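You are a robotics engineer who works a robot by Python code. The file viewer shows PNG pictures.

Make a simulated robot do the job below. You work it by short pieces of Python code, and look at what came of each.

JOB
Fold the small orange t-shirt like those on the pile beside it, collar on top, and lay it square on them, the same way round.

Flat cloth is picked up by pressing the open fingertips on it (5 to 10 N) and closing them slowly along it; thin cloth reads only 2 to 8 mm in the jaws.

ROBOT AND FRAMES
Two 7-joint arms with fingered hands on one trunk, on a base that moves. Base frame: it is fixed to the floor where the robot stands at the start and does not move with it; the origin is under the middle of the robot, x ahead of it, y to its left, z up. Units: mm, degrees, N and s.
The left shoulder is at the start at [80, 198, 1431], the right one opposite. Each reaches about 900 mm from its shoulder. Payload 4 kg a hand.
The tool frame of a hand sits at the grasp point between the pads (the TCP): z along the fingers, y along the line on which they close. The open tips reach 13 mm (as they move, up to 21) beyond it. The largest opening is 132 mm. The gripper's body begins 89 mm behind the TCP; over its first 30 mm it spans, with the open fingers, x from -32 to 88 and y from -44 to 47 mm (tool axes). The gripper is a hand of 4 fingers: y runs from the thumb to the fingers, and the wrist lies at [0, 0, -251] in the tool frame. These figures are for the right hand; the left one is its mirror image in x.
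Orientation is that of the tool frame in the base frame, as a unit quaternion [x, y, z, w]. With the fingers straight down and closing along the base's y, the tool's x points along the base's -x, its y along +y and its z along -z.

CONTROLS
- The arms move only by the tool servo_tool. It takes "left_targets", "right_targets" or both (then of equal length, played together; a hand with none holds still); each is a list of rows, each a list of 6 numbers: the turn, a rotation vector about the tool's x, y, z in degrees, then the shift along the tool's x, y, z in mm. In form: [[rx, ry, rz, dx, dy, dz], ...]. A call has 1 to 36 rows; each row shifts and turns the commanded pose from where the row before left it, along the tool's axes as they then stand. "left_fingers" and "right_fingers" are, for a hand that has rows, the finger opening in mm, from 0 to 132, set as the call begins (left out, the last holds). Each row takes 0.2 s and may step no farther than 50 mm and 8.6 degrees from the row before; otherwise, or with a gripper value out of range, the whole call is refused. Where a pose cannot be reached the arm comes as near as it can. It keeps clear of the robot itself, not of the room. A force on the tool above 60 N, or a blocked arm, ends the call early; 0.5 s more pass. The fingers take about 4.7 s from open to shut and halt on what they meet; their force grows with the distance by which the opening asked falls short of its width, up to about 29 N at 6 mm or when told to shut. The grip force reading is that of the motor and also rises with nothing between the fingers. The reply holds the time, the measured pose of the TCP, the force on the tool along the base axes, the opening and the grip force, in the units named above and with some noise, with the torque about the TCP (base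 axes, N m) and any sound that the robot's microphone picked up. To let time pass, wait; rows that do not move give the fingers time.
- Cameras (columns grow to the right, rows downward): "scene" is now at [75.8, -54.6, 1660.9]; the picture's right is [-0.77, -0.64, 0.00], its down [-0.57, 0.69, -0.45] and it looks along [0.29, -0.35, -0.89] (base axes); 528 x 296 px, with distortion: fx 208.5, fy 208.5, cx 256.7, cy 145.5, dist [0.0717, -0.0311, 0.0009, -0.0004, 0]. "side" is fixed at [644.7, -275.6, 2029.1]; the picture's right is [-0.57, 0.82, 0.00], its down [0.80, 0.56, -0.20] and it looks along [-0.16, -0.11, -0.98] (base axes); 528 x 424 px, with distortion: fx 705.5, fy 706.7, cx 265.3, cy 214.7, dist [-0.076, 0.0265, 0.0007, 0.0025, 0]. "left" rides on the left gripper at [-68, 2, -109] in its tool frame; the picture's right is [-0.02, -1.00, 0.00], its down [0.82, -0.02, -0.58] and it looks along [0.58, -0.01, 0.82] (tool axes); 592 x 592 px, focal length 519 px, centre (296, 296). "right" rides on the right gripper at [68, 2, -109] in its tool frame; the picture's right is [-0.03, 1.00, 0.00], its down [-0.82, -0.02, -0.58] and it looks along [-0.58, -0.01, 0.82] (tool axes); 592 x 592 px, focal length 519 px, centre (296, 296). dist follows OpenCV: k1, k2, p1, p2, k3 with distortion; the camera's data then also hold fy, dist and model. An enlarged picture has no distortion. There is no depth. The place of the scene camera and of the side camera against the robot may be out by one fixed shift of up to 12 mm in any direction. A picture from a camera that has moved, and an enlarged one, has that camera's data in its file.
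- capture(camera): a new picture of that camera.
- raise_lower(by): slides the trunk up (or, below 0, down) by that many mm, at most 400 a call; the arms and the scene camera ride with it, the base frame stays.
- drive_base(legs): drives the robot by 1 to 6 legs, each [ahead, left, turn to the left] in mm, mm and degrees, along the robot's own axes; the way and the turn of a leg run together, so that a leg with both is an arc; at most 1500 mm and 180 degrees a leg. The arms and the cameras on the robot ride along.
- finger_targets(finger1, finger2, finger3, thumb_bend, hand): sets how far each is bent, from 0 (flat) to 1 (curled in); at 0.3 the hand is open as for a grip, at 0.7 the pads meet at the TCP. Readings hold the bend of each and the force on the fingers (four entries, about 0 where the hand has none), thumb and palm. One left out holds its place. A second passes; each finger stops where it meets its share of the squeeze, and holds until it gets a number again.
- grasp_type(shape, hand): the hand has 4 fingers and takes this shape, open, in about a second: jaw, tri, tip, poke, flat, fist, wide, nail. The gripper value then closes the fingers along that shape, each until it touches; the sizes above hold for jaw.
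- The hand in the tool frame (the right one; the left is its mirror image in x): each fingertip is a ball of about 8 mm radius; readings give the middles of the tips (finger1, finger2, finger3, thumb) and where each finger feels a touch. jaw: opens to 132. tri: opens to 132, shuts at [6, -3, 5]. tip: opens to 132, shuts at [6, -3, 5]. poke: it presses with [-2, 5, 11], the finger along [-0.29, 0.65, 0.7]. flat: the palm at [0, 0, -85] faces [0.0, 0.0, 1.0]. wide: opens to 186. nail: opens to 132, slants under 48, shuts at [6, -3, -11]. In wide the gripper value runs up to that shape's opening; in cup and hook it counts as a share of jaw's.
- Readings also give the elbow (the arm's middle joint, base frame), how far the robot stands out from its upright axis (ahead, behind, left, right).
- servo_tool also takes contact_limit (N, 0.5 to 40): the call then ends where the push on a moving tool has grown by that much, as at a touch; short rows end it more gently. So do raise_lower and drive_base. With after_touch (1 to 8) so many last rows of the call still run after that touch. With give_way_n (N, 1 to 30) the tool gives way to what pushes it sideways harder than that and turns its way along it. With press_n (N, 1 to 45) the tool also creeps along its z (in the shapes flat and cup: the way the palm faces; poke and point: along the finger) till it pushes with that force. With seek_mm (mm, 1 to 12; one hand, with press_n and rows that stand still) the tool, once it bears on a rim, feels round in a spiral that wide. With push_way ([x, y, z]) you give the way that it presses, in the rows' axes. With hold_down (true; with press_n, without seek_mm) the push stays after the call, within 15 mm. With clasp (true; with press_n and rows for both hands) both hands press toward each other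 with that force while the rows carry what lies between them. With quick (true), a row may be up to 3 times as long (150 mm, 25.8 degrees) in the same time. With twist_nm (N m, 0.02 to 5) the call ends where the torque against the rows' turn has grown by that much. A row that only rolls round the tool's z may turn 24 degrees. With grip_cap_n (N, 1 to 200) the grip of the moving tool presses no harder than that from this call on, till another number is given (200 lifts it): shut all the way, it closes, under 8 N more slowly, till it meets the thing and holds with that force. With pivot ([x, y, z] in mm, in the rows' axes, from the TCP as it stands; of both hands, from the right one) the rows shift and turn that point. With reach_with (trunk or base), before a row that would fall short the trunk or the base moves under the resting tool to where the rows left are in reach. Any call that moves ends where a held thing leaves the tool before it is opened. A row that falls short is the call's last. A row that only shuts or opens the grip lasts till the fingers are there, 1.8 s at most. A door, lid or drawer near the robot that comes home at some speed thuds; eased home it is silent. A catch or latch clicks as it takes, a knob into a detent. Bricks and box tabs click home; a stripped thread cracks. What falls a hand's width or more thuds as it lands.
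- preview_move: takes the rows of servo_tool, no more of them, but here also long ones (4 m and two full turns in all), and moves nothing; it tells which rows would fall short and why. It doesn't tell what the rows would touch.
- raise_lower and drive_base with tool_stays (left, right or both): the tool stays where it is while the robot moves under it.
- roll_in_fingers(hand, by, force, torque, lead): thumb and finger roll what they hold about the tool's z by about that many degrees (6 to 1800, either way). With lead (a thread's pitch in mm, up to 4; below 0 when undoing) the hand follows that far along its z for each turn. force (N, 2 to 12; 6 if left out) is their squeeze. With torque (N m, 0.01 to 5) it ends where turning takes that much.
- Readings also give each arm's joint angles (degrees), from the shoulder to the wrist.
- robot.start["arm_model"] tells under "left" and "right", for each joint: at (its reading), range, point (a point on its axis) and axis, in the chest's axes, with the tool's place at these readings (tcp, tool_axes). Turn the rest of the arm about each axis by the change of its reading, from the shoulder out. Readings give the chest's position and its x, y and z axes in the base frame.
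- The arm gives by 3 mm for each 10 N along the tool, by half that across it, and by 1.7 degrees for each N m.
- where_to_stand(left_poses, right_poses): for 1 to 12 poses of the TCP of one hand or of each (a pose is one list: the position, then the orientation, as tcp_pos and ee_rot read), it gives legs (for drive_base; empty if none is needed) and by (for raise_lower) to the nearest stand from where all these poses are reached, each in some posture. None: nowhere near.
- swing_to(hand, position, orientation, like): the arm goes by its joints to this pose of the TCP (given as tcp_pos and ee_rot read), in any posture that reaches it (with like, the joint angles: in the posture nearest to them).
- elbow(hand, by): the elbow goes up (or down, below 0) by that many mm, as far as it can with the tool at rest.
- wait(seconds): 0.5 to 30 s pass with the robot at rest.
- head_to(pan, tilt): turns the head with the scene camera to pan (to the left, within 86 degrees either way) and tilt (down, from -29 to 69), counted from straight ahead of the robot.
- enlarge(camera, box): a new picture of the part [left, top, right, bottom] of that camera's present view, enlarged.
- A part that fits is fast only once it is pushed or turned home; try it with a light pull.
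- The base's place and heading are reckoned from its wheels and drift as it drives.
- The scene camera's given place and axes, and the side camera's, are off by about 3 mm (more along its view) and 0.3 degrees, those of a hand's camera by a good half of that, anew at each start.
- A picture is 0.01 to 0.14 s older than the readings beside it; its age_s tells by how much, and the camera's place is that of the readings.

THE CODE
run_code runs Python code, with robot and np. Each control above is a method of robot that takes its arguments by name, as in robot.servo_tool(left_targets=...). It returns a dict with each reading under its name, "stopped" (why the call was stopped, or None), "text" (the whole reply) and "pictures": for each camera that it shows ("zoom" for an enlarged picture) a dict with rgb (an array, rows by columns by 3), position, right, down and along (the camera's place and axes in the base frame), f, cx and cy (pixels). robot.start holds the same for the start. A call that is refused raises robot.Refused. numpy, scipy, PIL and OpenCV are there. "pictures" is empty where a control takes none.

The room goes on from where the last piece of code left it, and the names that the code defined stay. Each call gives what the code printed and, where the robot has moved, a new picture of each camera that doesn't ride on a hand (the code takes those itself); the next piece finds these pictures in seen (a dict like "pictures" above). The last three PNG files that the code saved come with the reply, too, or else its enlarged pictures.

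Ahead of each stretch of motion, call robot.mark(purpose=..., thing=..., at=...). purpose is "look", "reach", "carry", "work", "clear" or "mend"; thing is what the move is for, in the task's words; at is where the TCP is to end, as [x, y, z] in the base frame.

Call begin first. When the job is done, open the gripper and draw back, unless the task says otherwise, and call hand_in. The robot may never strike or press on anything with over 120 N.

Request:
begin()

```text
The code runs in /workdir/runs/start0.
clock: 0.0
left_tcp_pos: [457.4, -45.4, 978.8]
left_ee_rot: [-0.001, 1.0, 0.001, -0.001]
left_contact_force: [0.0, 0.0, 0.0]
left_wrist_torque: [0.0, 0.0, 0.0]
left_gripper_width: 131.9
left_grip_force: 0.0
left_shape: jaw
left_bend: [0.3, 0.3, 0.3, 0.3]
left_finger forces: [0.0, 0.1, 0.0, 0.0, 0.1, 0.0]
left_fingertips: [[-16.5, 74.5, 4.5], [18.2, 74.1, 5.3], [17.8, -73.6, 5.0], [-17.5, -74.4, 4.2]]
left_joint angles: [-32.8, 0.6, 44.5, 63.1, 127.0, 138.7, -110.2]
left_elbow: [203.0, 118.0, 1170.0]
right_tcp_pos: [259.4, -379.2, 978.7]
right_ee_rot: [0.0, 1.0, 0.0, -0.001]
right_contact_force: [0.0, 0.0, 0.0]
right_wrist_torque: [0.0, 0.0, 0.0]
right_gripper_width: 131.9
right_grip_force: 0.0
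right_shape: jaw
right_bend: [0.3, 0.3, 0.3, 0.3]
right_finger forces: [0.0, 0.1, 0.0, 0.0, 0.0, 0.1]
right_fingertips: [[18.3, 74.9, 5.1], [-17.3, 73.6, 4.8], [-17.8, -73.9, 5.3], [18.1, -73.6, 5.4]]
right_joint angles: [45.4, -37.8, 47.5, 104.5, 116.7, 151.7, -18.7]
right_elbow: [52.0, -170.0, 1138.0]
trunk travel left (down, up): [-840.0, 0.0]
robot x, y, heading: [0.9, 1.6, -0.1]
stands out: [550.0, 280.0, 290.0, 460.0]
chest position: [1.9, -1.2, 1430.4]
chest axes: [[1.0, 0.0, -0.0013], [0.0, 1.0, 0.0009], [0.0013, -0.0009, 1.0]]
head pan, tilt: [-50.6, 62.9]
at 0 s; pictures: scene, side
```

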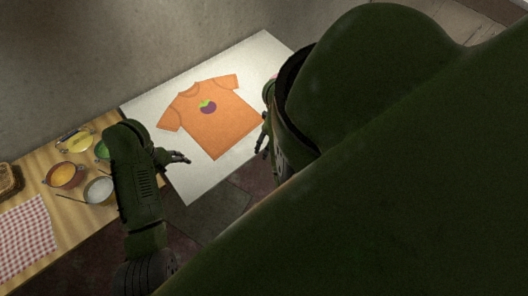

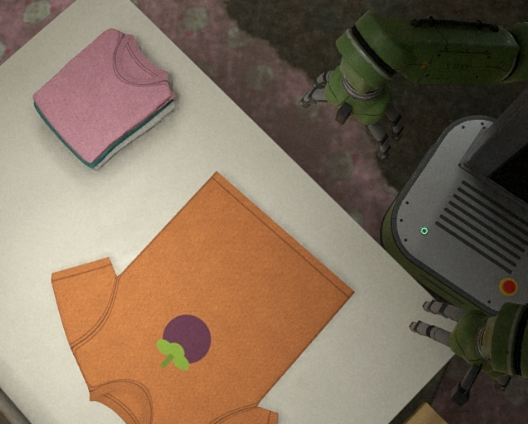

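```python
import numpy as np, cv2
from PIL import Image
print(robot.start.keys())
for k,v in robot.start['pictures'].items():
    print(k,{a:(b if a!='rgb' else b.shape) for a,b in v.items()})
print(robot.start['arm_model'])
r=robot.enlarge(camera='side',box=[10,10,200,190])
print(r['text'])
z=r['pictures']['zoom']; print({a:(b if a!='rgb' else b.shape) for a,b in z.items()})
Image.fromarray(z['rgb']).save('pile.png')
r=robot.enlarge(camera='scene',box=[110,20,310,210])
z2=r['pictures']['zoom']
Image.fromarray(z2['rgb']).save('sc.png')
```

```text
dict_keys(['stopped', 'text', 'clock', 'left_tcp_pos', 'left_ee_rot', 'left_contact_force', 'left_wrist_torque', 'left_gripper_width', 'left_grip_force', 'left_shape', 'left_bend', 'left_finger forces', 'left_fingertips', 'left_joint angles', 'left_elbow', 'right_tcp_pos', 'right_ee_rot', 'right_contact_force', 'right_wrist_torque', 'right_gripper_width', 'right_grip_force', 'right_shape', 'right_bend', 'right_finger forces', 'right_fingertips', 'right_joint angles', 'right_elbow', 'trunk travel left (down, up)', 'robot x, y, heading', 'stands out', 'chest position', 'chest axes', 'head pan, tilt', 'pictures', 'arm_model'])
scene {'position': array([  75.8,  -54.6, 1660.9]), 'right': array([-7.722e-01, -6.353e-01,  5.000e-04]), 'down': array([-0.5662,  0.6879, -0.4542]), 'along': array([ 0.2883, -0.351 , -0.8909]), 'f': 208.5, 'cx': 256.7, 'cy': 145.5, 'fy': 208.5, 'dist': array([ 0.0717, -0.0311,  0.0009, -0.0004,  0.    ]), 'model': 'radial', 'age_s': 0.097, 'rgb': (296, 528, 3)}
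right {'position': array([ 191.4, -377.4, 1088.1]), 'right': array([2.660e-02, 9.997e-01, 3.000e-04]), 'down': array([ 0.8174, -0.022 ,  0.5756]), 'along': array([ 0.5755, -0.0151, -0.8177]), 'f': 519.1, 'cx': 296.0, 'cy': 296.0, 'age_s': 0.111, 'rgb': (592, 592, 3)}
left {'position': array([ 525.8,  -43. , 1088.1]), 'right': array([ 0.026 , -0.9997, -0.0014]), 'down': array([-0.8146, -0.0219,  0.5796]), 'along': array([-0.5794, -0.014 , -0.8149]), 'f': 519.1, 'cx': 296.0, 'cy': 296.0, 'age_s': 0.112, 'rgb': (592, 592, 3)}
side {'position': array([ 644.7, -275.6, 2029.1]), 'right': array([-0.5724,  0.82  ,  0.    ]), 'down': array([ 0.8037,  0.561 , -0.1984]), 'along': array([-0.1627, -0.1136, -0.9801]), 'f': 705.5, 'cx': 265.3, 'cy': 214.7, 'fy': 706.7, 'dist': array([-0.076 ,  0.0265,  0.0007,  0.0025,  0.    ]), 'model': 'radial', 'age_s': 0.098, 'rgb': (424, 528, 3)}
{'left': {'at': [-32.78, 0.64, 44.48, 63.11, 126.99, 138.69, -110.16], 'range': [[-107.0, 107.0], [-66.0, 124.0], [-26.0, 95.0], [2.0, 147.0], [-164.0, 164.0], [-164.0, 164.0], [-172.0, 172.0]], 'point': [[78.0, 198.9, 100.1], [78.1, 198.8, 0.1], [79.9, 197.6, -167.9], [201.5, 119.4, -260.6], [288.9, 63.0, -264.1], [454.5, -43.6, -198.9], [454.6, -43.6, -268.9]], 'axis': [[-0.0013, 0.0009, 1.0], [-0.5414, -0.8408, 0.0], [-0.5414, -0.8408, 0.0], [-0.5414, -0.8408, 0.0], [-0.7982, 0.5139, -0.3143], [-0.3, 0.8128, 0.4994], [-0.0012, 0.0005, 1.0]], 'slides': [False, False, False, False, False, False, False], 'tcp': [454.8, -43.7, -450.3], 'tool_axes': [[-1.0, -0.0011, -0.0012], [-0.0011, 1.0, -0.0005], [0.0012, -0.0005, -1.0]]}, 'right': {'at': [45.43, -37.85, 47.55, 104.54, 116.73, 151.72, -18.66], 'range': [[-107.0, 107.0], [-66.0, 124.0], [-26.0, 95.0], [2.0, 147.0], [-164.0, 164.0], [-164.0, 164.0], [-172.0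, 172.0]], 'point': [[78.0, -196.2, 100.5], [78.1, -196.3, 0.4], [6.0, -123.0, -132.4], [51.0, -168.6, -291.7], [123.8, -242.5, -284.3], [256.5, -377.2, -198.9], [256.6, -377.3, -268.9]], 'axis': [[0.0013, -0.0009, -1.0], [-0.7123, -0.7018, -0.0003], [-0.7123, -0.7018, -0.0003], [-0.7123, -0.7018, -0.0003], [0.6394, -0.6492, 0.4119], [0.821, -0.2781, -0.4986], [0.0015, -0.0012, -1.0]], 'slides': [False, False, False, False, False, False, False], 'tcp': [256.9, -377.5, -450.2], 'tool_axes': [[-1.0, 0.0007, -0.0015], [0.0007, 1.0, -0.0012], [0.0015, -0.0012, -1.0]]}}
2.32 times; it has an f, cx and cy of its own
{'position': array([ 644.7, -275.6, 2029.1]), 'right': array([-0.5724,  0.82  ,  0.    ]), 'down': array([ 0.8037,  0.561 , -0.1984]), 'along': array([-0.1627, -0.1136, -0.9801]), 'f': 1633.3, 'cx': 630.6, 'cy': 482.0, 'age_s': 0.098, 'rgb': (425, 528, 3)}
at 0 s; pictures: pile.png, sc.png
```

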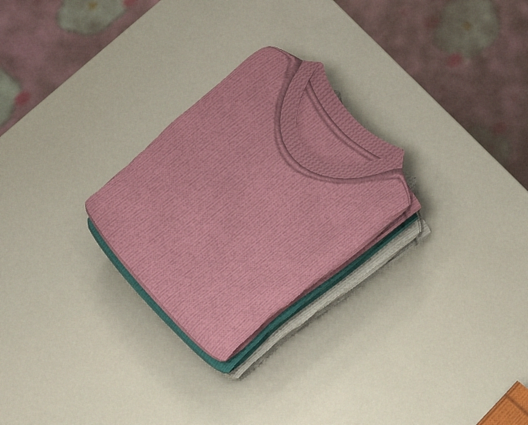

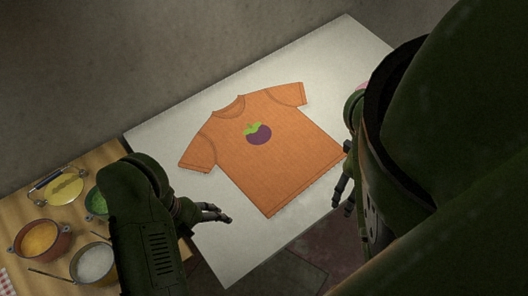

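```python
P0=robot.start['pictures']
Image.fromarray(np.hstack([P0['left']['rgb'],P0['right']['rgb']])).save('hands.png')
Image.fromarray(P0['side']['rgb']).resize((1584,1272),Image.LANCZOS).save('side3.png')
r=robot.enlarge(camera='scene',box=[150,65,270,170])
zs=r['pictures']['zoom']; print({a:(b if a!='rgb' else b.shape) for a,b in zs.items()})
Image.fromarray(zs['rgb']).resize((zs['rgb'].shape[1]*3,zs['rgb'].shape[0]*3),Image.LANCZOS).save('sc.png')
```

```text
{'position': array([  75.8,  -54.6, 1660.9]), 'right': array([-7.722e-01, -6.353e-01,  5.000e-04]), 'down': array([-0.5662,  0.6879, -0.4542]), 'along': array([ 0.2883, -0.351 , -0.8909]), 'f': 592.7, 'cx': 394.0, 'cy': 226.6, 'age_s': 0.097, 'rgb': (296, 528, 3)}
at 0 s; pictures: hands.png, side3.png, sc.png
```

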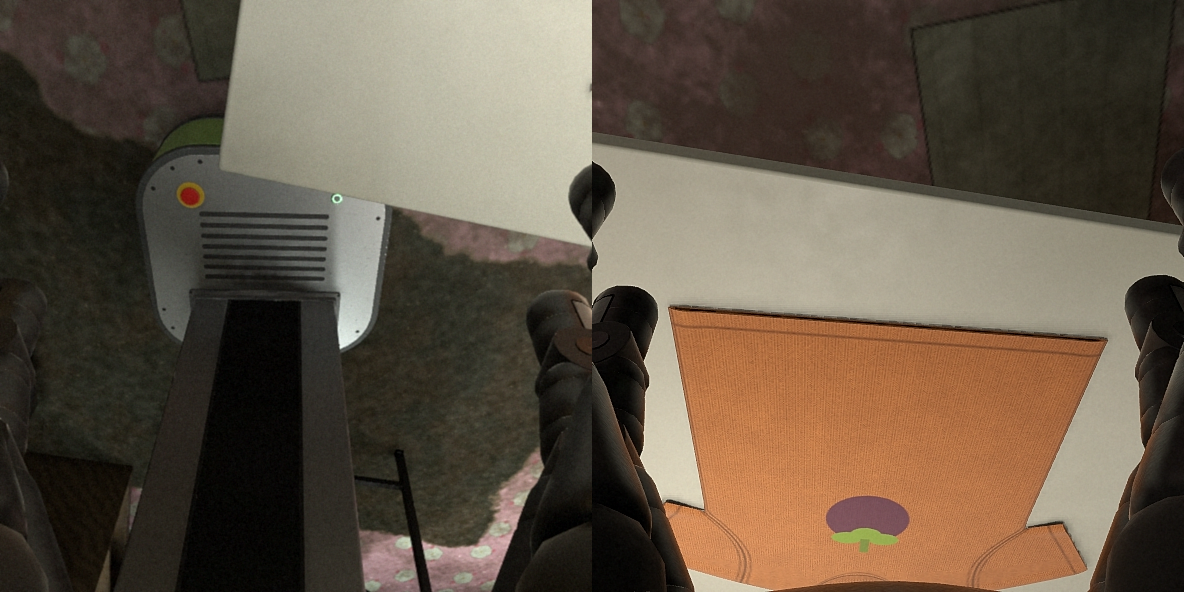

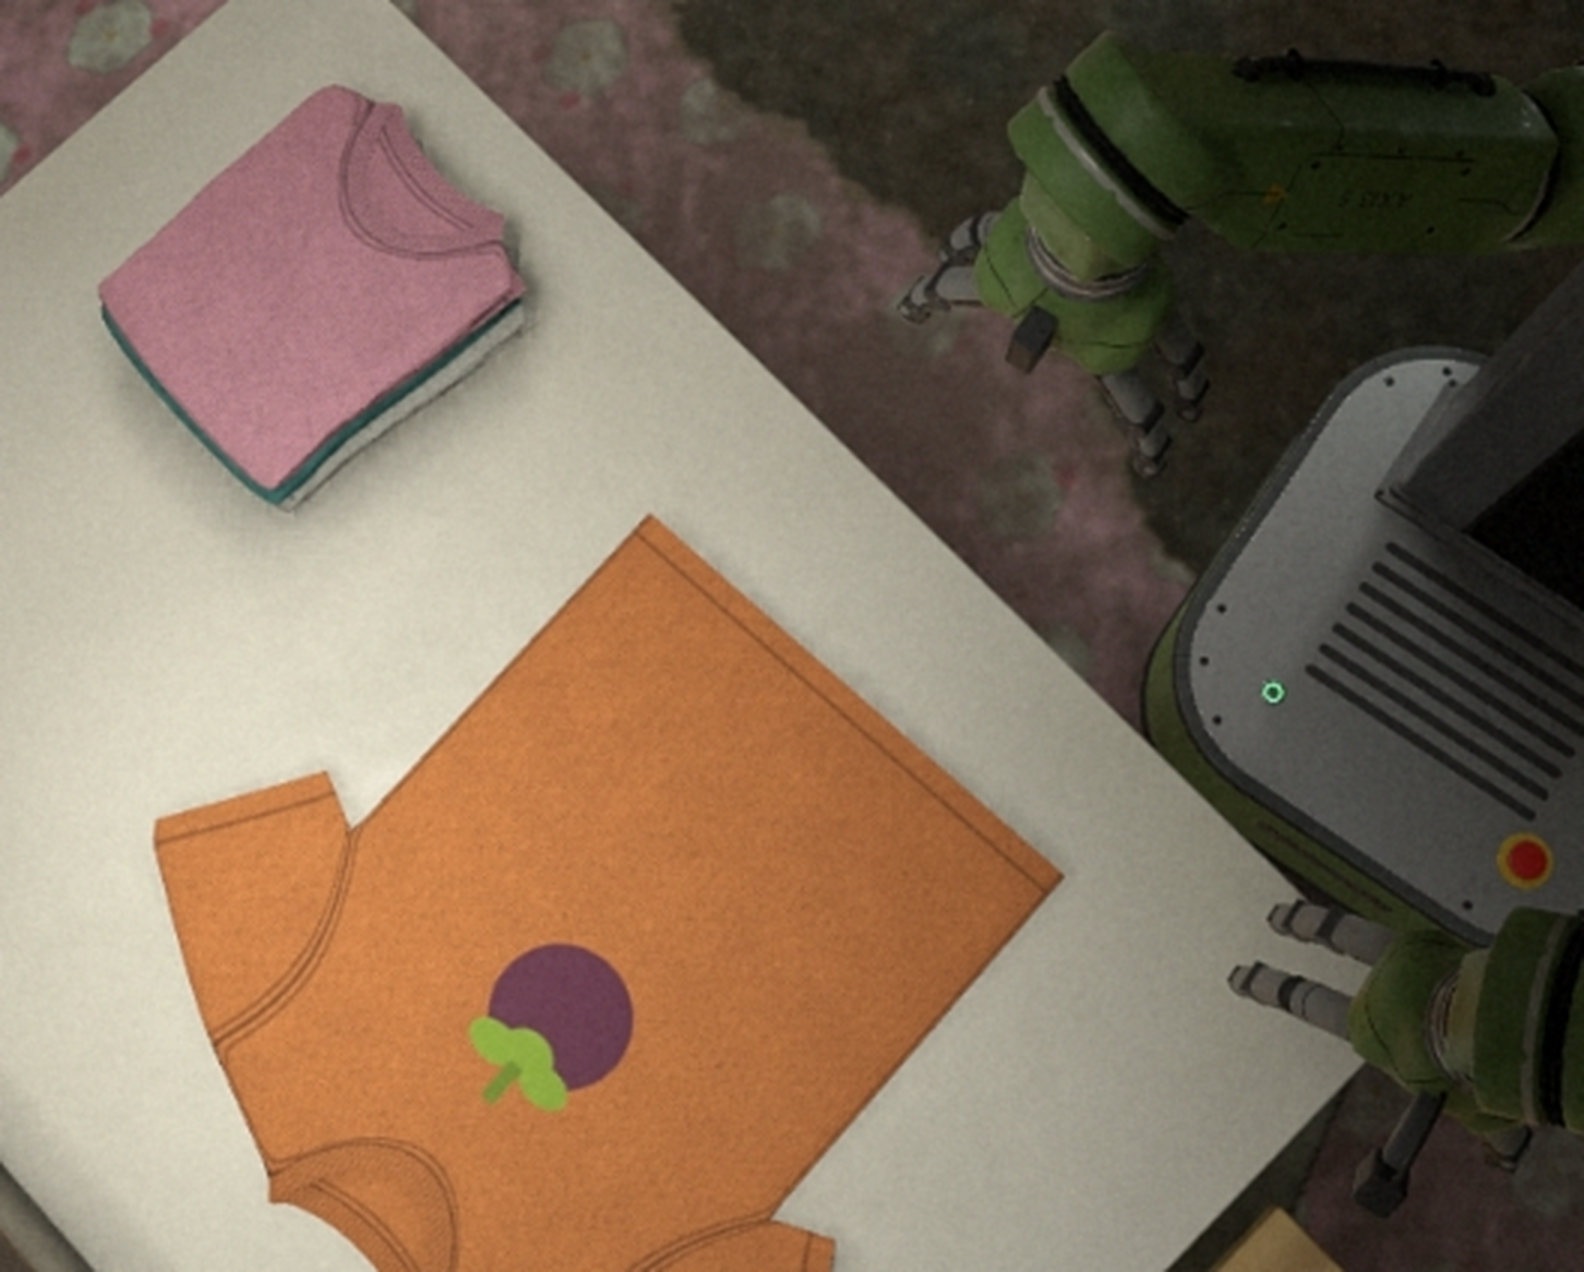

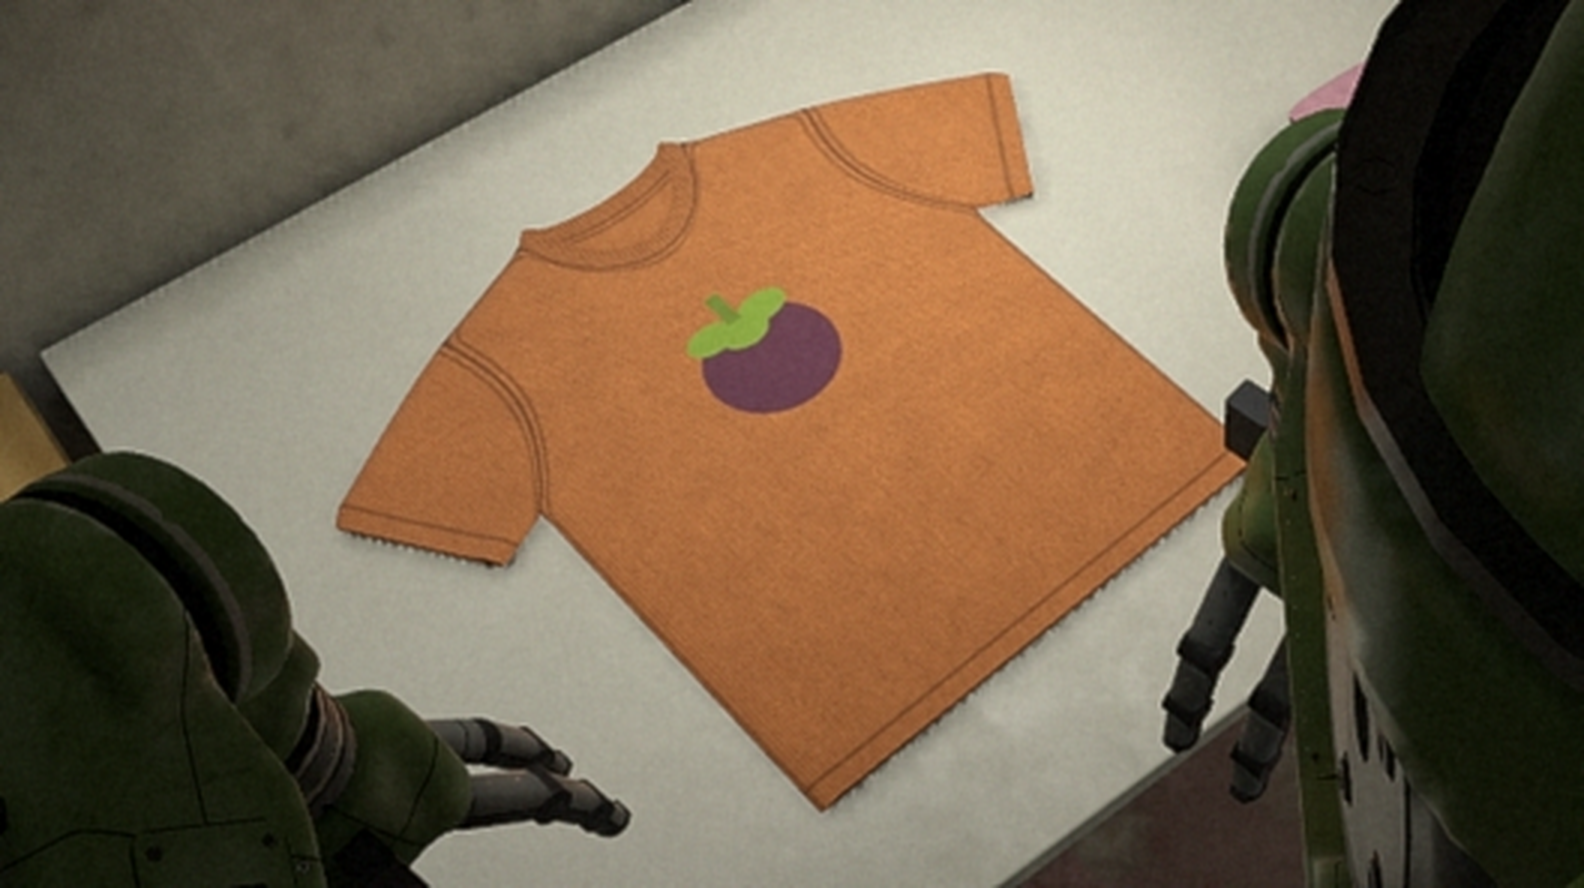

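```python
def Kd(p):
    K=np.array([[p['f'],0,p['cx']],[0,p.get('fy',p['f']),p['cy']],[0,0,1.]])
    d=np.array(p.get('dist',np.zeros(5)),float)
    return K,d
def Rc(p): return np.array([p['right'],p['down'],p['along']],float)
def ray(p,uv):
    K,d=Kd(p)
    n=cv2.undistortPoints(np.array([[uv]],float),K,d)[0,0]
    v=Rc(p).T@np.array([n[0],n[1],1]); return np.array(p['position'],float),v/np.linalg.norm(v)
def onz(p,uv,z):
    o,v=ray(p,uv); return o+v*(z-o[2])/v[2]
def tri(obs):
    A=np.zeros((3,3));b=np.zeros(3)
    rs=[ray(p,uv) for p,uv in obs]
    for o,v in rs:
        M=np.eye(3)-np.outer(v,v);A+=M;b+=M@o
    x=np.linalg.solve(A,b)
    return x,[round(float(np.linalg.norm(np.cross(x-o,v))),1) for o,v in rs]
def proj(p,X):
    K,d=Kd(p);X=np.atleast_2d(X).astype(float)
    c=(X-p['position'])@Rc(p).T
    uv=cv2.projectPoints(c.reshape(-1,1,3),np.zeros(3),np.zeros(3),K,d)[0][:,0]
    uv[c[:,2]<=0]=-1e4
    return uv
np.set_printoptions(precision=1,suppress=True)
S=P0['side'];R_=P0['right']
s3=lambda u,v:((u+.5)/3-.5,(v+.5)/3-.5)
pts={'hemL':[(S,s3(1063,877)),(zs,s3(823,811)),(R_,(1107-592,339))],
'hemR':[(S,s3(650,514)),(R_,(669-592,306))],
'pitR':[(S,s3(354,829)),(zs,s3(977,209)),(R_,(705-592,510))],
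'pitL':[(S,s3(772,1218)),(zs,s3(542,512)),(R_,(1027-592,527))],
'slvRlo':[(S,s3(326,772)),(zs,s3(1033,195)),(R_,(667-592,501))],
'slvRhi':[(S,s3(155,822)),(zs,s3(1007,73))],
'neckR':[(S,s3(271,1200)),(zs,s3(661,144))],
'stem':[(S,s3(487,1100)),(zs,s3(712,298)),(R_,(864-592,551))]}
for k,o in pts.items(): print(k,*tri(o))
def topview(p,z,x0=200,x1=1000,y0=-950,y1=150,s=1.2,grid=True):
    # up = +x, right = -y
    W=int((y1-y0)*s);H=int((x1-x0)*s)
    jj,ii=np.meshgrid(np.arange(W),np.arange(H))
    X=np.stack([x1-ii/s,y1-jj/s,np.full(ii.shape,z,float)],-1).reshape(-1,3)
    uv=proj(p,X).reshape(H,W,2).astype(np.float32)
    im=cv2.remap(p['rgb'],uv[...,0],uv[...,1],cv2.INTER_CUBIC)
    if grid:
        for x in range(int(np.ceil(x0/50)*50),int(x1)+1,50):
            i=int((x1-x)*s)
            for y in range(int(np.ceil(y0/50)*50),int(y1)+1,50):
                j=int((y1-y)*s); cv2.drawMarker(im,(j,i),(0,80,255),cv2.MARKER_CROSS,7,1)
            cv2.putText(im,str(x),(2,i+4),0,0.4,(255,255,0),1)
        for y in range(int(np.ceil(y0/50)*50),int(y1)+1,50):
            cv2.putText(im,str(y),(int((y1-y)*s)-15,12),0,0.4,(255,255,0),1)
    return im
```

```text
hemL [ 459.9 -214.5  776.5] [3.1, 4.7, 3.3]
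hemR [ 419.2 -545.4  772. ] [3.2, 3.2]
pitR [ 679.  -578.3  776.9] [4.7, 3.7, 2.7]
pitL [ 719.6 -244.1  777.7] [3.5, 5.6, 3.1]
slvRlo [ 661.  -612.3  776.4] [4.1, 1.8, 2.7]
slvRhi [ 743.4 -675.8  782.6] [3.4, 3.4]
neckR [ 877.6 -485.9  780.9] [3.3, 3.3]
stem [ 760.1 -418.8  777.4] [4.5, 4.0, 1.1]
at 0 s; pictures: none, as the robot has not moved
```

```python
Image.fromarray(topview(S,776,200,1050,-1100,50)).save('top_side.png')
Image.fromarray(topview(zs,776,200,1050,-1100,50)).save('top_scene.png')
Image.fromarray(topview(P0['scene'],776,-300,1300,-1400,600,0.6)).save('top_scene_all.png')
```

```text
at 0 s; pictures: top_side.png, top_scene.png, top_scene_all.png
```

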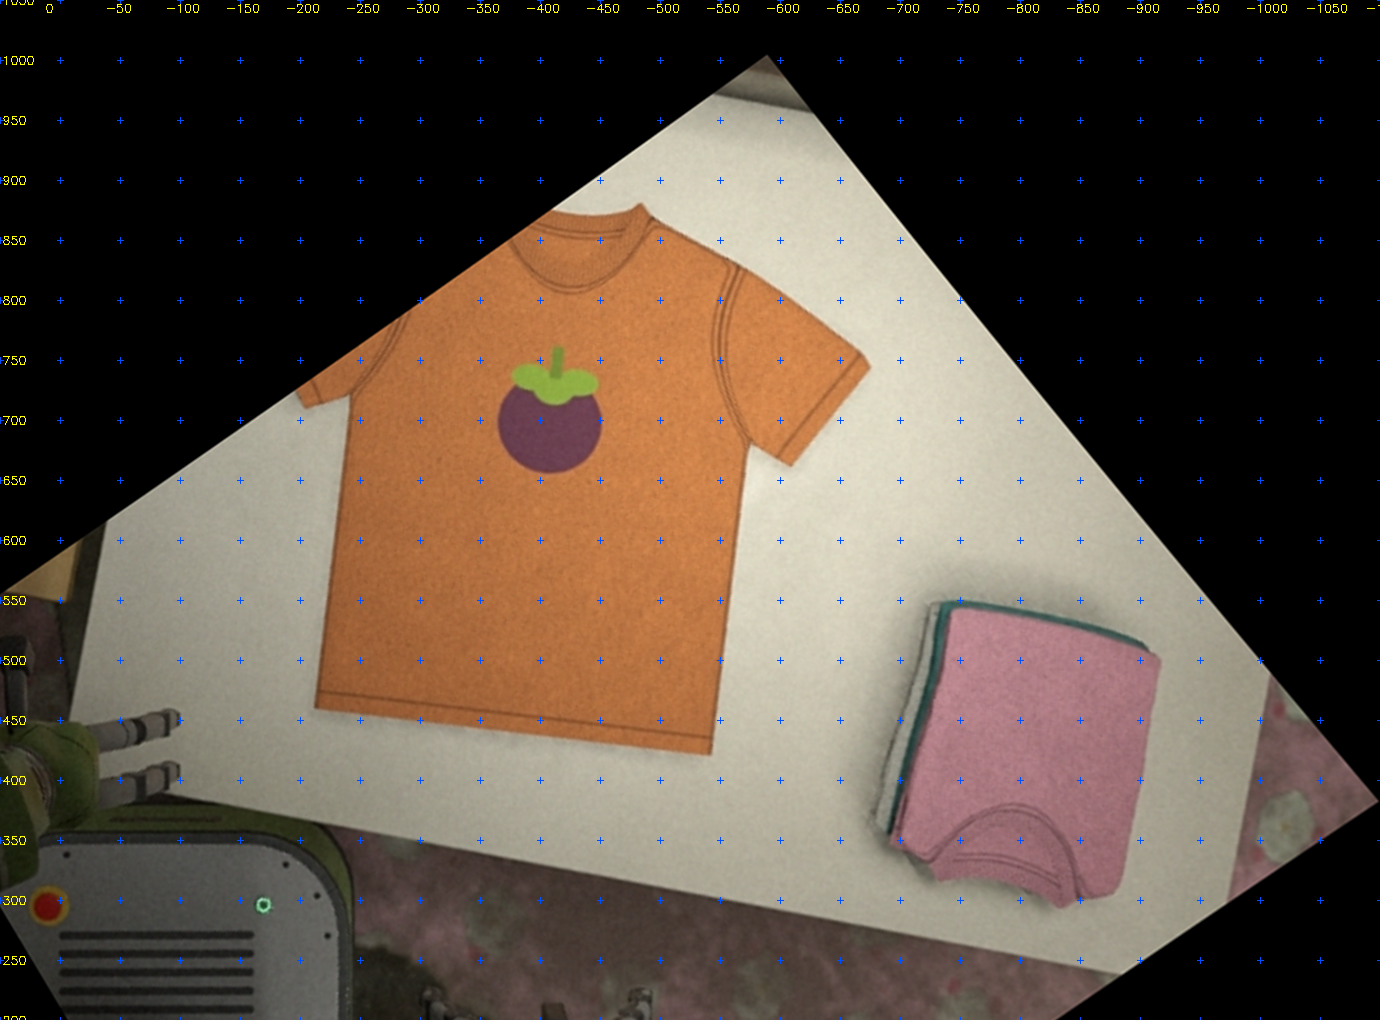

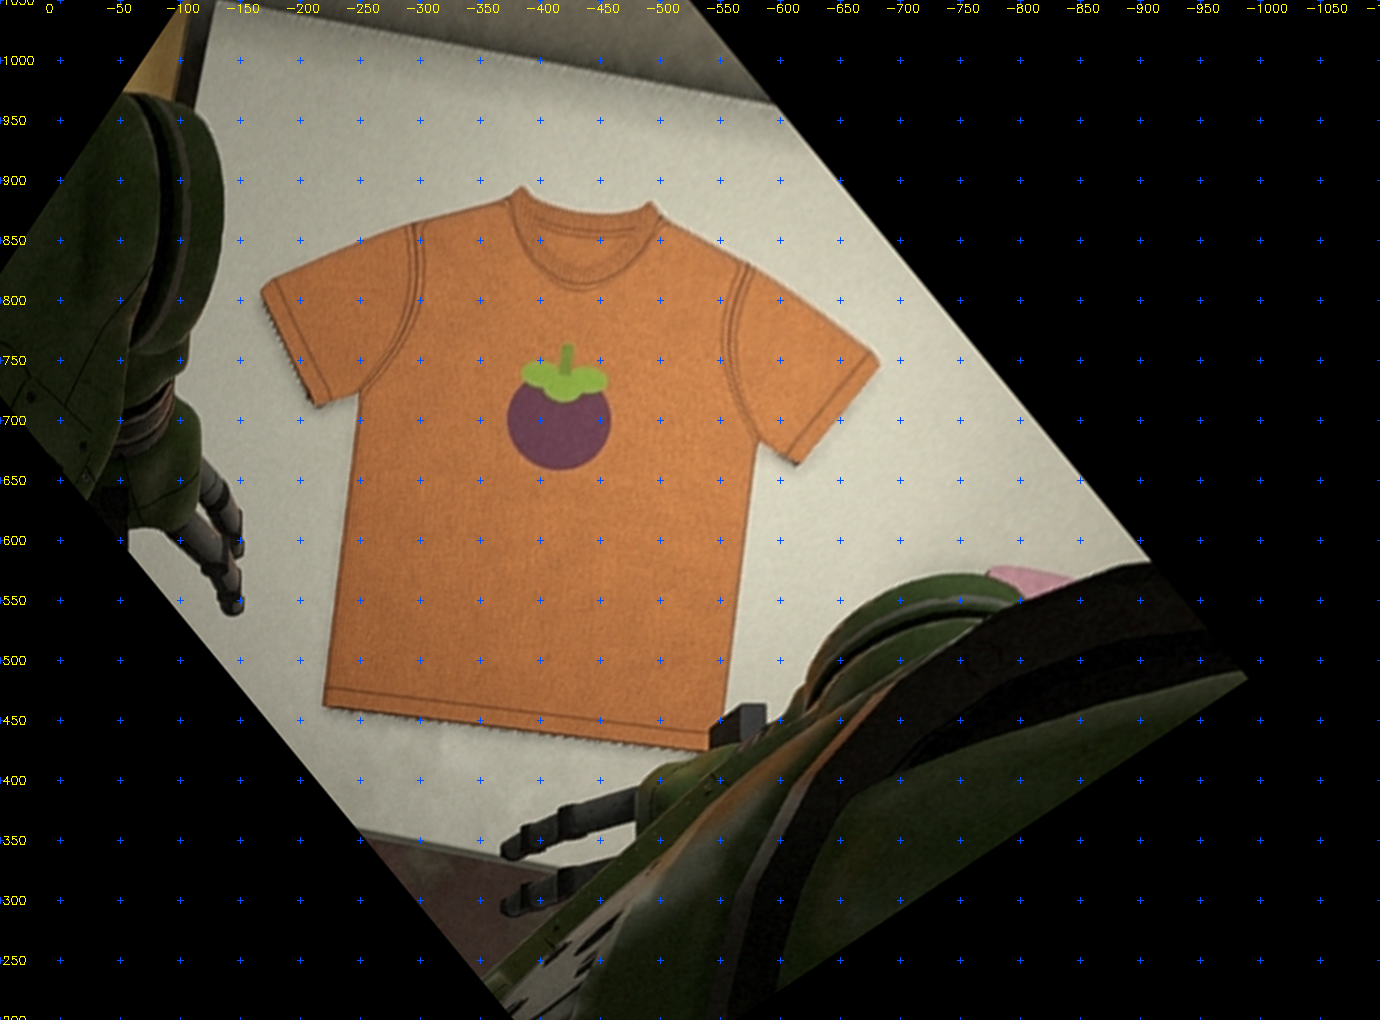

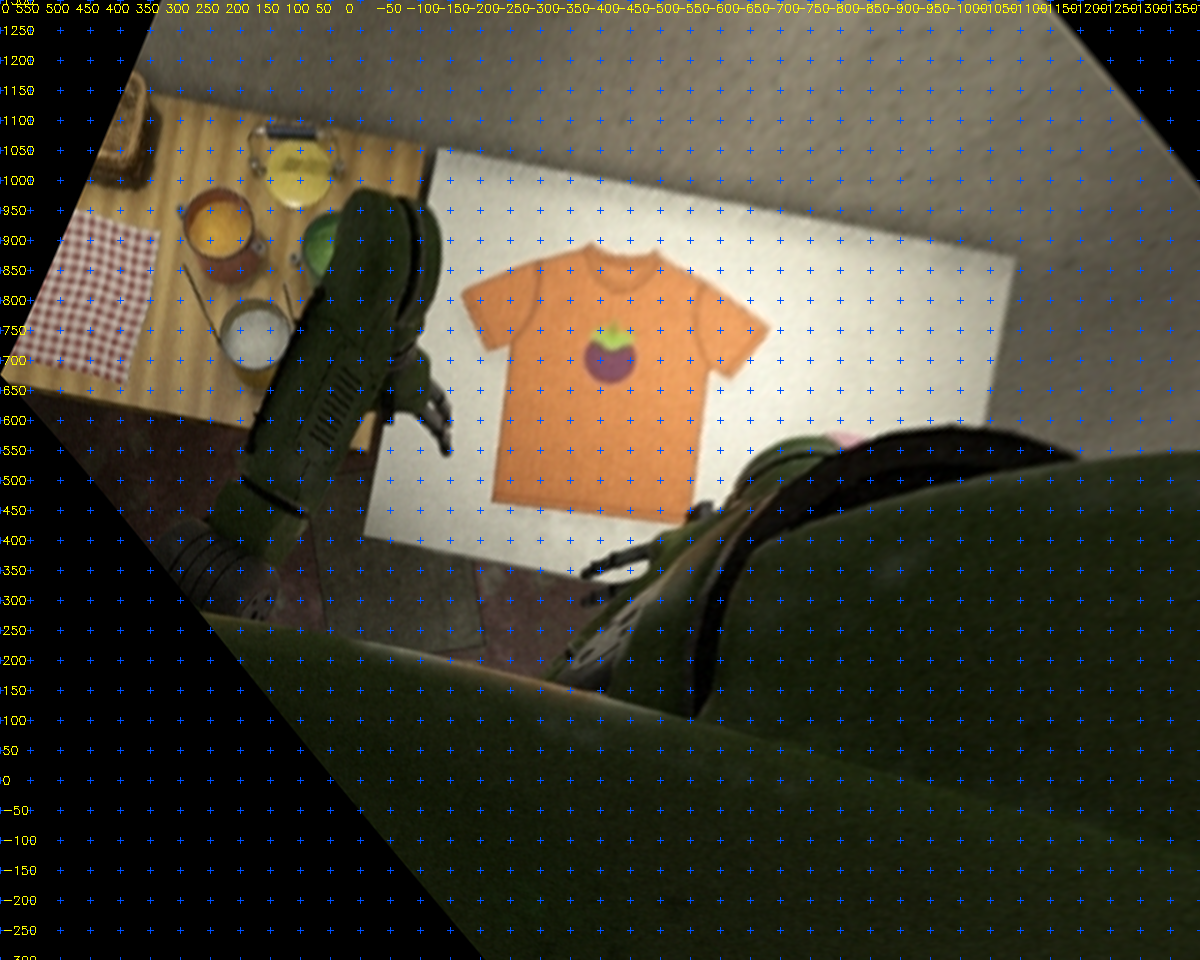

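```python
L_=P0['left']
print('button',*tri([(S,s3(1526,860)),(L_,(190,195))]))
print('led',*tri([(S,s3(1272,691)),(L_,(337,198))]))
print('col',*tri([(S,s3(1380,494)),(L_,(339,291))]))
print('table corner',onz(L_,(220,168),773), onz(L_,(591,246),773), onz(R_,(0,142),773), onz(R_,(588,231),773))
r=robot.enlarge(camera='right',box=[40,270,240,400]); Image.fromarray(r['pictures']['zoom']['rgb']).save('a.png')
r=robot.enlarge(camera='side',box=[100,20,190,120]); im=r['pictures']['zoom']['rgb']; Image.fromarray(im).resize((im.shape[1]*2,im.shape[0]*2),Image.LANCZOS).save('b.png')
r=robot.enlarge(camera='side',box=[60,90,190,180]); im=r['pictures']['zoom']['rgb']; Image.fromarray(im).resize((im.shape[1]*2,im.shape[0]*2),Image.LANCZOS).save('c.png')
from scipy.spatial.transform import Rotation as Rot
def qdown(yaw): return (Rot.from_euler('z',yaw,degrees=True)*Rot.from_quat([0,1,0,0])).as_quat()
q=list(qdown(-7))
w=robot.where_to_stand(left_poses=[[835,-345,790]+q,[835,-345,1150]+q,[790,-620,790]+q],right_poses=[[485,-300,790]+q,[485,-300,1150]+q,[440,-570,790]+q])
print(w)
```

```text
button [158.6 122.9 288.3] [1.7, 1.7]
led [ 150.8 -124.4  263.8] [3.3, 3.3]
col [ -50.1 -141.2  257.5] [0.6, 0.6]
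table corner [400.    2.3 773. ] [ 350.  -252.7  773. ] [ 292.7 -561.8  773. ] [ 364.3 -182.6  773. ]
{'stopped': None, 'text': 'legs: None\nby: None', 'legs': None, 'by': None, 'pictures': {}}
at 0 s; pictures: scene, side, a.png, b.png, c.png
```

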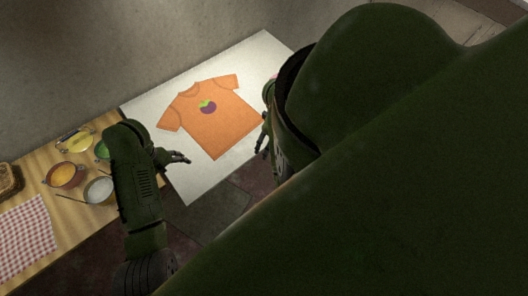

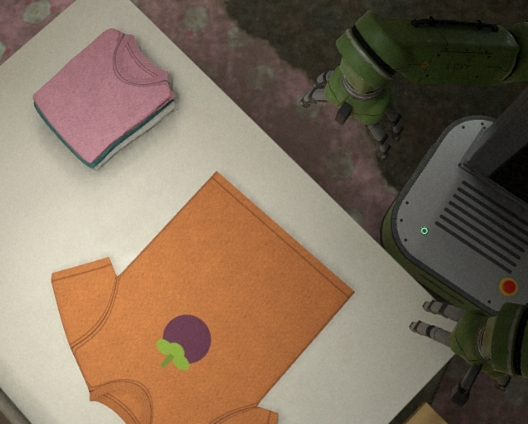

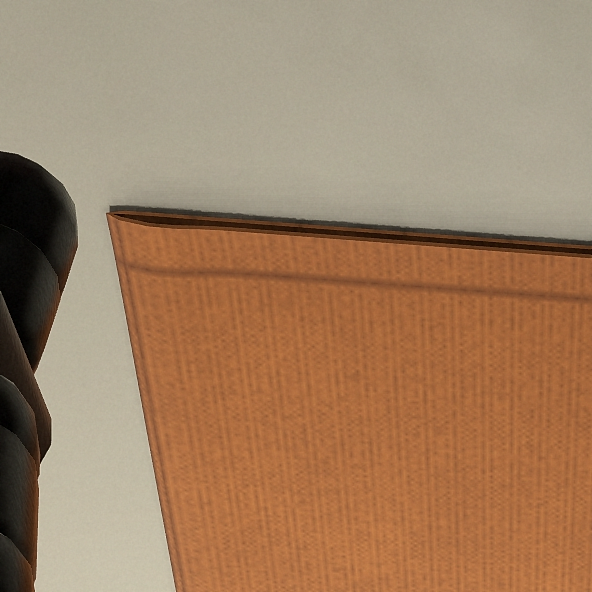

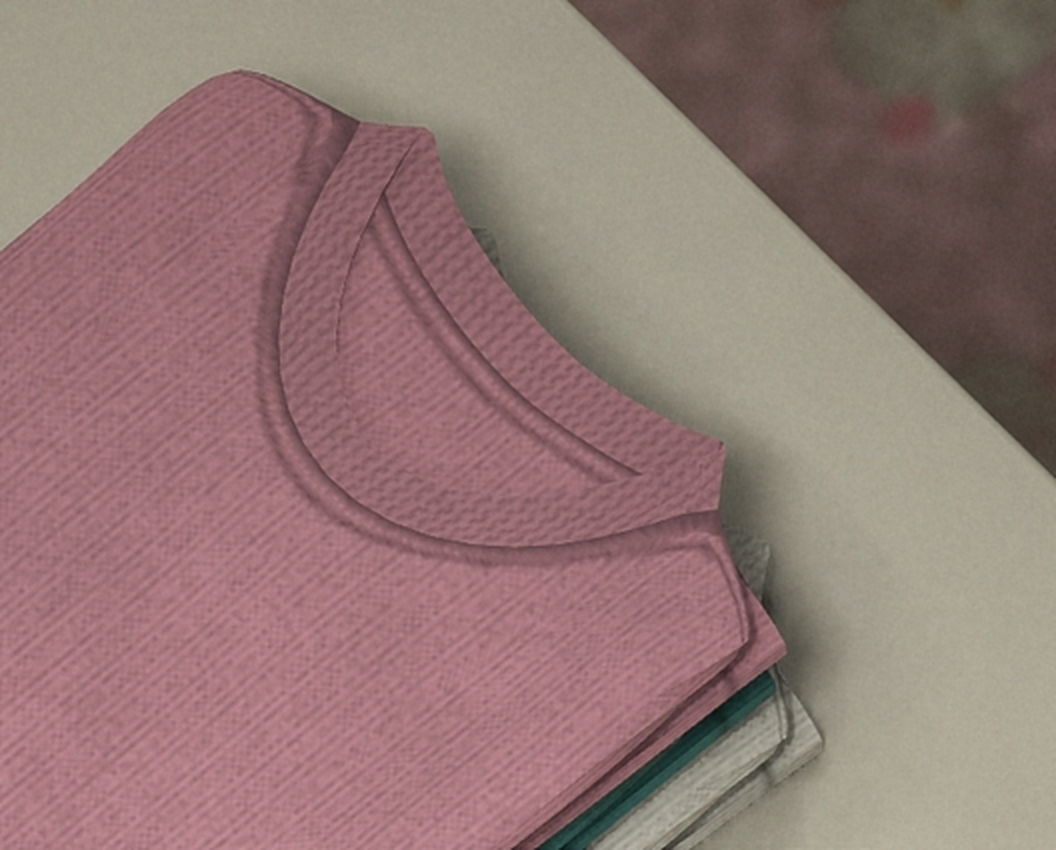

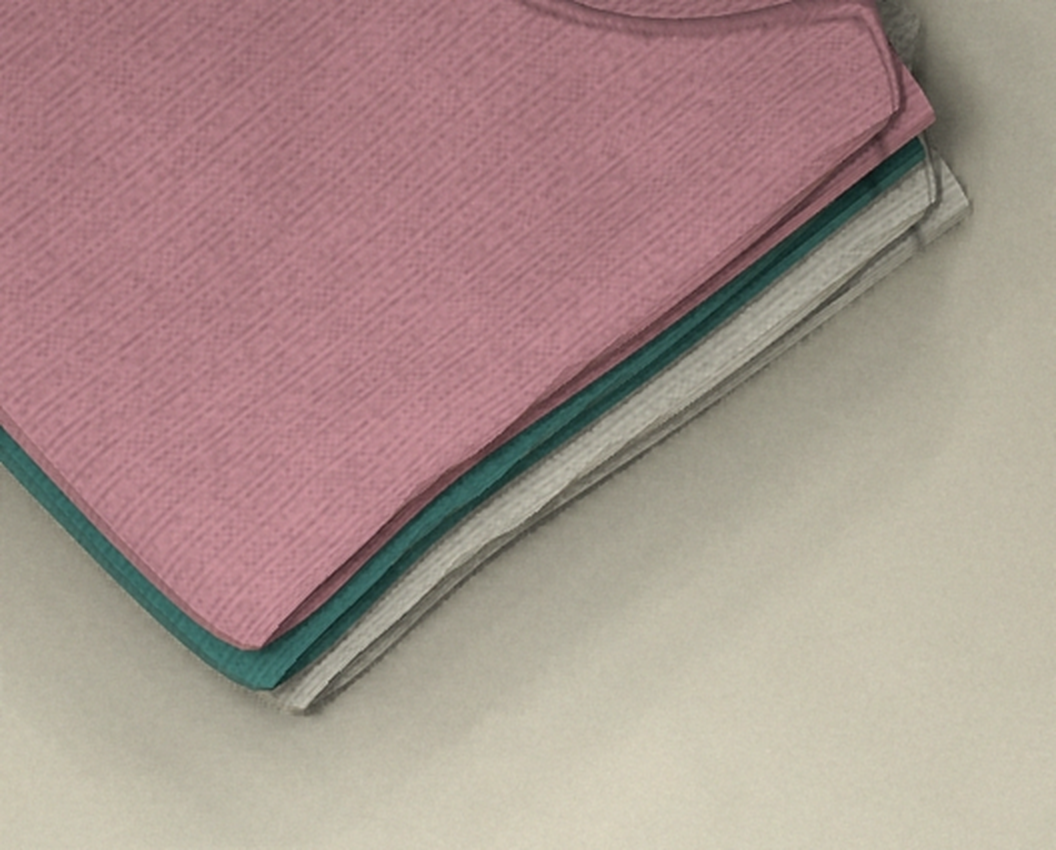

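```python
r=robot.enlarge(camera='scene',box=[130,130,310,260]); im=r['pictures']['zoom']['rgb']
g=(255*(im/255.)**0.55).astype(np.uint8); Image.fromarray(g).resize((1320,740),Image.LANCZOS).save('a.png')
g=(255*(np.hstack([P0['left']['rgb'],P0['right']['rgb']])/255.)**0.55).astype(np.uint8); Image.fromarray(g).save('b.png')
from scipy.optimize import least_squares
AM=robot.start['arm_model']
def fk(h,q):
    m=AM[h];Rm=np.eye(3);t=np.zeros(3);pts=[]
    for i in range(7):
        a=np.array(m['axis'][i]);a=a/np.linalg.norm(a);p=np.array(m['point'][i])
        pts.append(Rm@p+t)
        Ri=Rot.from_rotvec(a*np.radians(q[i]-m['at'][i])).as_matrix()
        t=Rm@(p-Ri@p)+t;Rm=Rm@Ri
    return Rm@np.array(m['tcp'])+t,Rm@np.array(m['tool_axes']).T,pts
def ik(h,pos,Rt,q0=None):
    m=AM[h];lo,hi=np.array(m['range']).T
    q0=np.array(m['at'] if q0 is None else q0,float)
    def f(q):
        p,Rm,_=fk(h,q)
        return np.r_[p-pos,300*Rot.from_matrix(Rm@Rt.T).as_rotvec(),0.01*(q-q0)]
    s=least_squares(f,np.clip(q0,lo+2.1,hi-2.1),bounds=(lo+2,hi-2),max_nfev=60)
    return s.x,np.linalg.norm(s.fun[:6])
Rd=lambda yaw:Rot.from_quat(qdown(yaw)).as_matrix()
# reach map of tool-down poses in chest axes
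for h in ['left']:
  for dz in [-560,-500,-440,-380,-250,-100]:
    print('tcp z below chest',dz)
    for y in [300,200,100,0,-100,-200]:
        row=''
        q0=None
        for x in range(250,751,50):
            qq,e=ik(h,np.array([x,y,dz]),Rd(0),q0)
            row+=' %4d'%x if e<2 else '    .'
            if e<2:q0=qq
        print('  y',str(y).rjust(5),row)
```

```text
tcp z below chest -560
  y   300   250  300  350  400  450  500  550  600    .    .    .
  y   200   250  300  350  400  450  500  550  600    .    .    .
  y   100   250  300  350  400  450  500  550  600    .    .    .
  y     0   250  300  350  400  450  500  550  600    .    .    .
  y  -100   250  300  350  400  450  500  550    .    .    .    .
  y  -200   250  300  350  400  450    .    .    .    .    .    .
tcp z below chest -500
  y   300   250  300  350  400  450  500  550  600  650    .    .
  y   200   250  300  350  400  450  500  550  600  650    .    .
  y   100   250  300  350  400  450  500  550  600  650    .    .
  y     0   250  300  350  400  450  500  550  600    .    .    .
  y  -100   250  300  350  400  450  500  550    .    .    .    .
  y  -200   250  300  350  400  450  500    .    .    .    .    .
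tcp z below chest -440
  y   300   250  300  350  400  450  500  550  600  650    .    .
  y   200   250  300  350  400  450  500  550  600  650    .    .
  y   100   250  300  350  400  450  500  550  600  650    .    .
  y     0   250  300  350  400  450  500  550  600  650    .    .
  y  -100   250  300  350  400  450  500  550  600    .    .    .
  y  -200   250  300  350  400  450  500  550    .    .    .    .
tcp z below chest -380
  y   300     .    .  350  400  450  500  550  600  650  700    .
  y   200     .  300  350  400  450  500  550  600  650  700    .
  y   100   250  300  350  400  450  500  550  600  650  700    .
  y     0   250  300  350  400  450  500  550  600  650    .    .
  y  -100   250  300  350  400  450  500  550  600    .    .    .
  y  -200   250  300  350  400  450  500  550    .    .    .    .
tcp z below chest -250
  y   300     .    .    .    .    .    .  550  600  650  700    .
  y   200     .    .    .    .    .    .  550  600  650  700    .
  y   100     .    .    .    .    .    .  550  600  650  700    .
  y     0     .    .    .    .    .  500  550  600  650    .    .
  y  -100     .    .    .    .  450  500  550  600  650    .    .
  y  -200     .    .  350  400  450  500  550    .    .    .    .
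tcp z below chest -100
  y   300     .    .    .    .    .    .    .    .    .  700    .
  y   200     .    .    .    .    .    .    .    .    .  700    .
  y   100     .    .    .    .    .    .    .    .    .  700    .
  y     0     .    .    .    .    .    .    .    .  650    .    .
  y  -100     .    .    .    .    .    .    .  600    .    .    .
  y  -200     .    .    .    .    .    .  550    .    .    .    .
at 0 s; pictures: a.png, b.png
```

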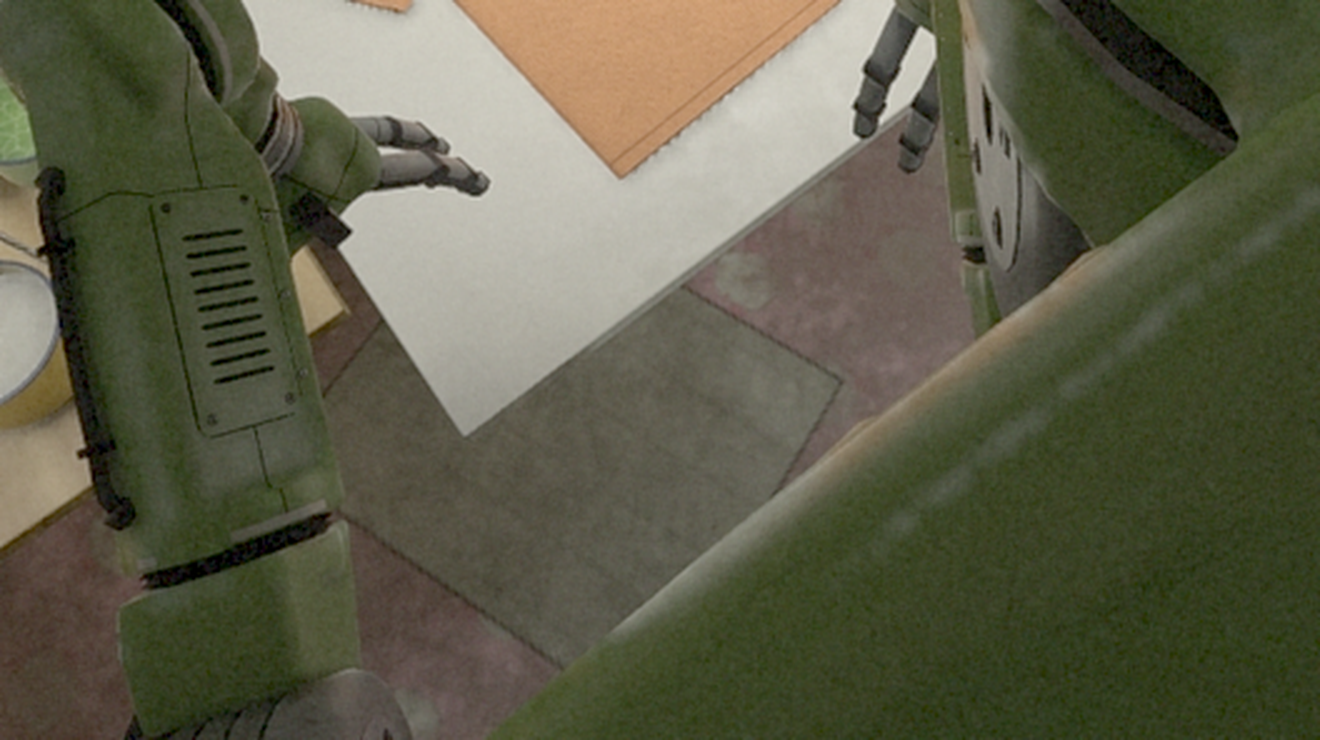

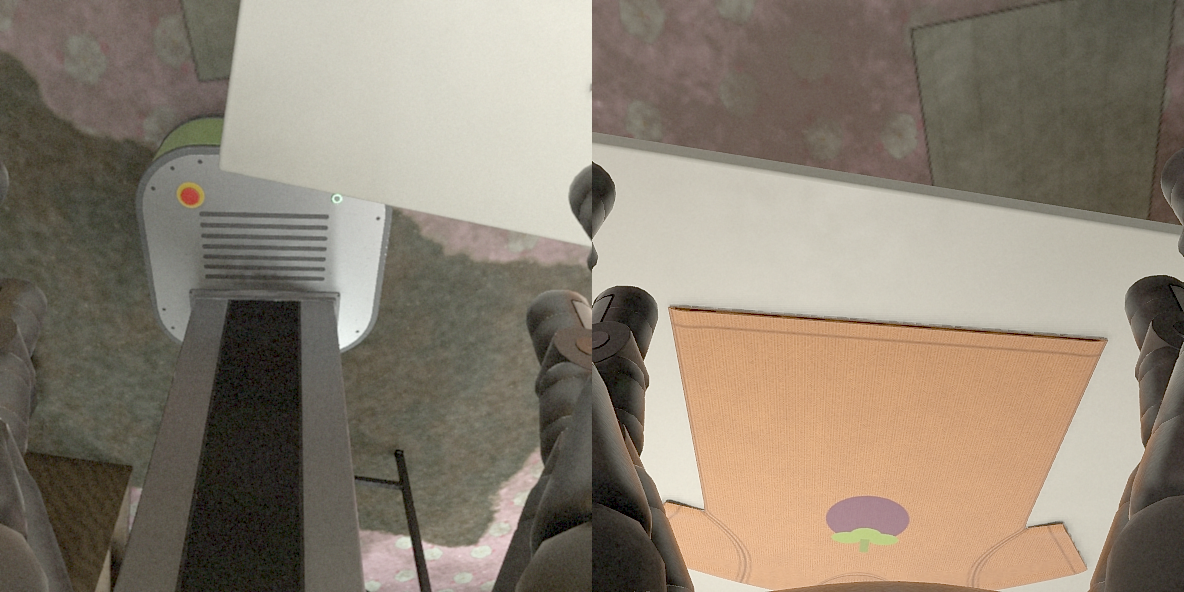

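```python
for dz in [-645,-600,-500,-420,-380,-340,-310,-280]:
    ok=[];q0=None
    for r_ in range(60,660,20):
        qq,e=ik('left',np.array([78+r_,199,dz]),Rd(0),q0)
        if e<2: ok.append(r_);q0=qq
    print(dz,ok[0],ok[-1],len(ok))
for tilt in [-30,-15,15,30,50]:
    ok=[];q0=None
    Rt=Rot.from_euler('y',-tilt,degrees=True).as_matrix()@Rd(0)
    for r_ in range(100,800,20):
        qq,e=ik('left',np.array([78+r_,199,-310]),Rt,q0)
        if e<2: ok.append(r_);q0=qq
    print('tilt fwd',tilt,ok[0],ok[-1],len(ok))
for h in ['left','right']:
    for yaw in [-90,-45,0,45,90,135]:
        qq,e=ik(h,np.array([450,0,-600]),Rd(yaw)); print(h,yaw,qq,round(e,1))
```

```text
-645 60 500 23
-600 60 540 25
-500 60 600 28
-420 80 620 28
-380 180 620 23
-340 340 640 16
-310 420 640 12
-280 440 640 11
Traceback (most recent call last):
  File "code7", line 14, in <module>
    print('tilt fwd',tilt,ok[0],ok[-1],len(ok))
                          ~~^^^
IndexError: list index out of range
at 0 s; pictures: none, as the robot has not moved
```

```python
for tilt in [-15,15,30,50]:
    ok=[];q0=None
    Rt=Rot.from_euler('y',-tilt,degrees=True).as_matrix()@Rd(0)
    for r_ in range(100,800,20):
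        qq,e=ik('left',np.array([78+r_,199,-310]),Rt,q0)
        if e<2: ok.append(r_);q0=qq
    print('tilt fwd',tilt,ok[:1],ok[-1:],len(ok))
for h in ['left','right']:
    for yaw in [-90,-45,0,45,90,135]:
        qq,e=ik(h,np.array([450,0,-600]),Rd(yaw)); print(h,yaw,qq,round(e,1))
for r_ in [380,420,460,520]:
    qq,e=ik('left',np.array([78+r_,199,-310]),Rd(0));print(r_,qq,round(e,1))
```

```text
tilt fwd -15 [460] [580] 7
tilt fwd 15 [160] [700] 28
tilt fwd 30 [240] [760] 27
tilt fwd 50 [280] [760] 25
left -90 [ -30.2   -7.2   71.6    4.   155.3   79.9 -170. ] 16.3
left -45 [ -28.1    1.    29.4   56.1  147.   104.7 -139.8] 0.0
left 0 [-28.1   2.1  26.6  58.5 146.6 105.6 -95.2] 0.0
left 45 [-28.1   3.1  24.   60.5 146.3 106.3 -50.6] 0.0
left 90 [-28.1   4.1  21.7  62.3 146.  106.9  -5.9] 0.0
left 135 [-28.1   5.   19.6  63.9 145.7 107.4  38.8] 0.0
right -90 [-27.4  19.7 -12.   84.  143.7 112.4 170. ] 5.4
right -45 [-27.9   6.9  14.8  67.6 145.3 108.5 128.1] 0.0
right 0 [-27.9   6.2  16.3  66.5 145.4 108.2  83.2] 0.0
right 45 [-27.9   5.5  18.   65.3 145.6 107.8  38.4] 0.0
right 90 [-27.9   4.7  19.8  64.  145.8 107.4  -6.4] 0.0
right 135 [-27.9   3.9  21.7  62.5 146.1 106.9 -51.1] 0.0
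380 [   0.   -26.3   93.    52.1  107.5  162.  -162.5] 12.4
420 [   0.   -14.4   93.    37.5  112.1  156.9 -157.9] 0.0
460 [   0.    -1.2   83.8   32.1  115.5  153.1 -154.5] 0.0
520 [   0.    18.7   63.3   31.3  118.5  149.5 -151.5] 0.0
at 0 s; pictures: none, as the robot has not moved
```

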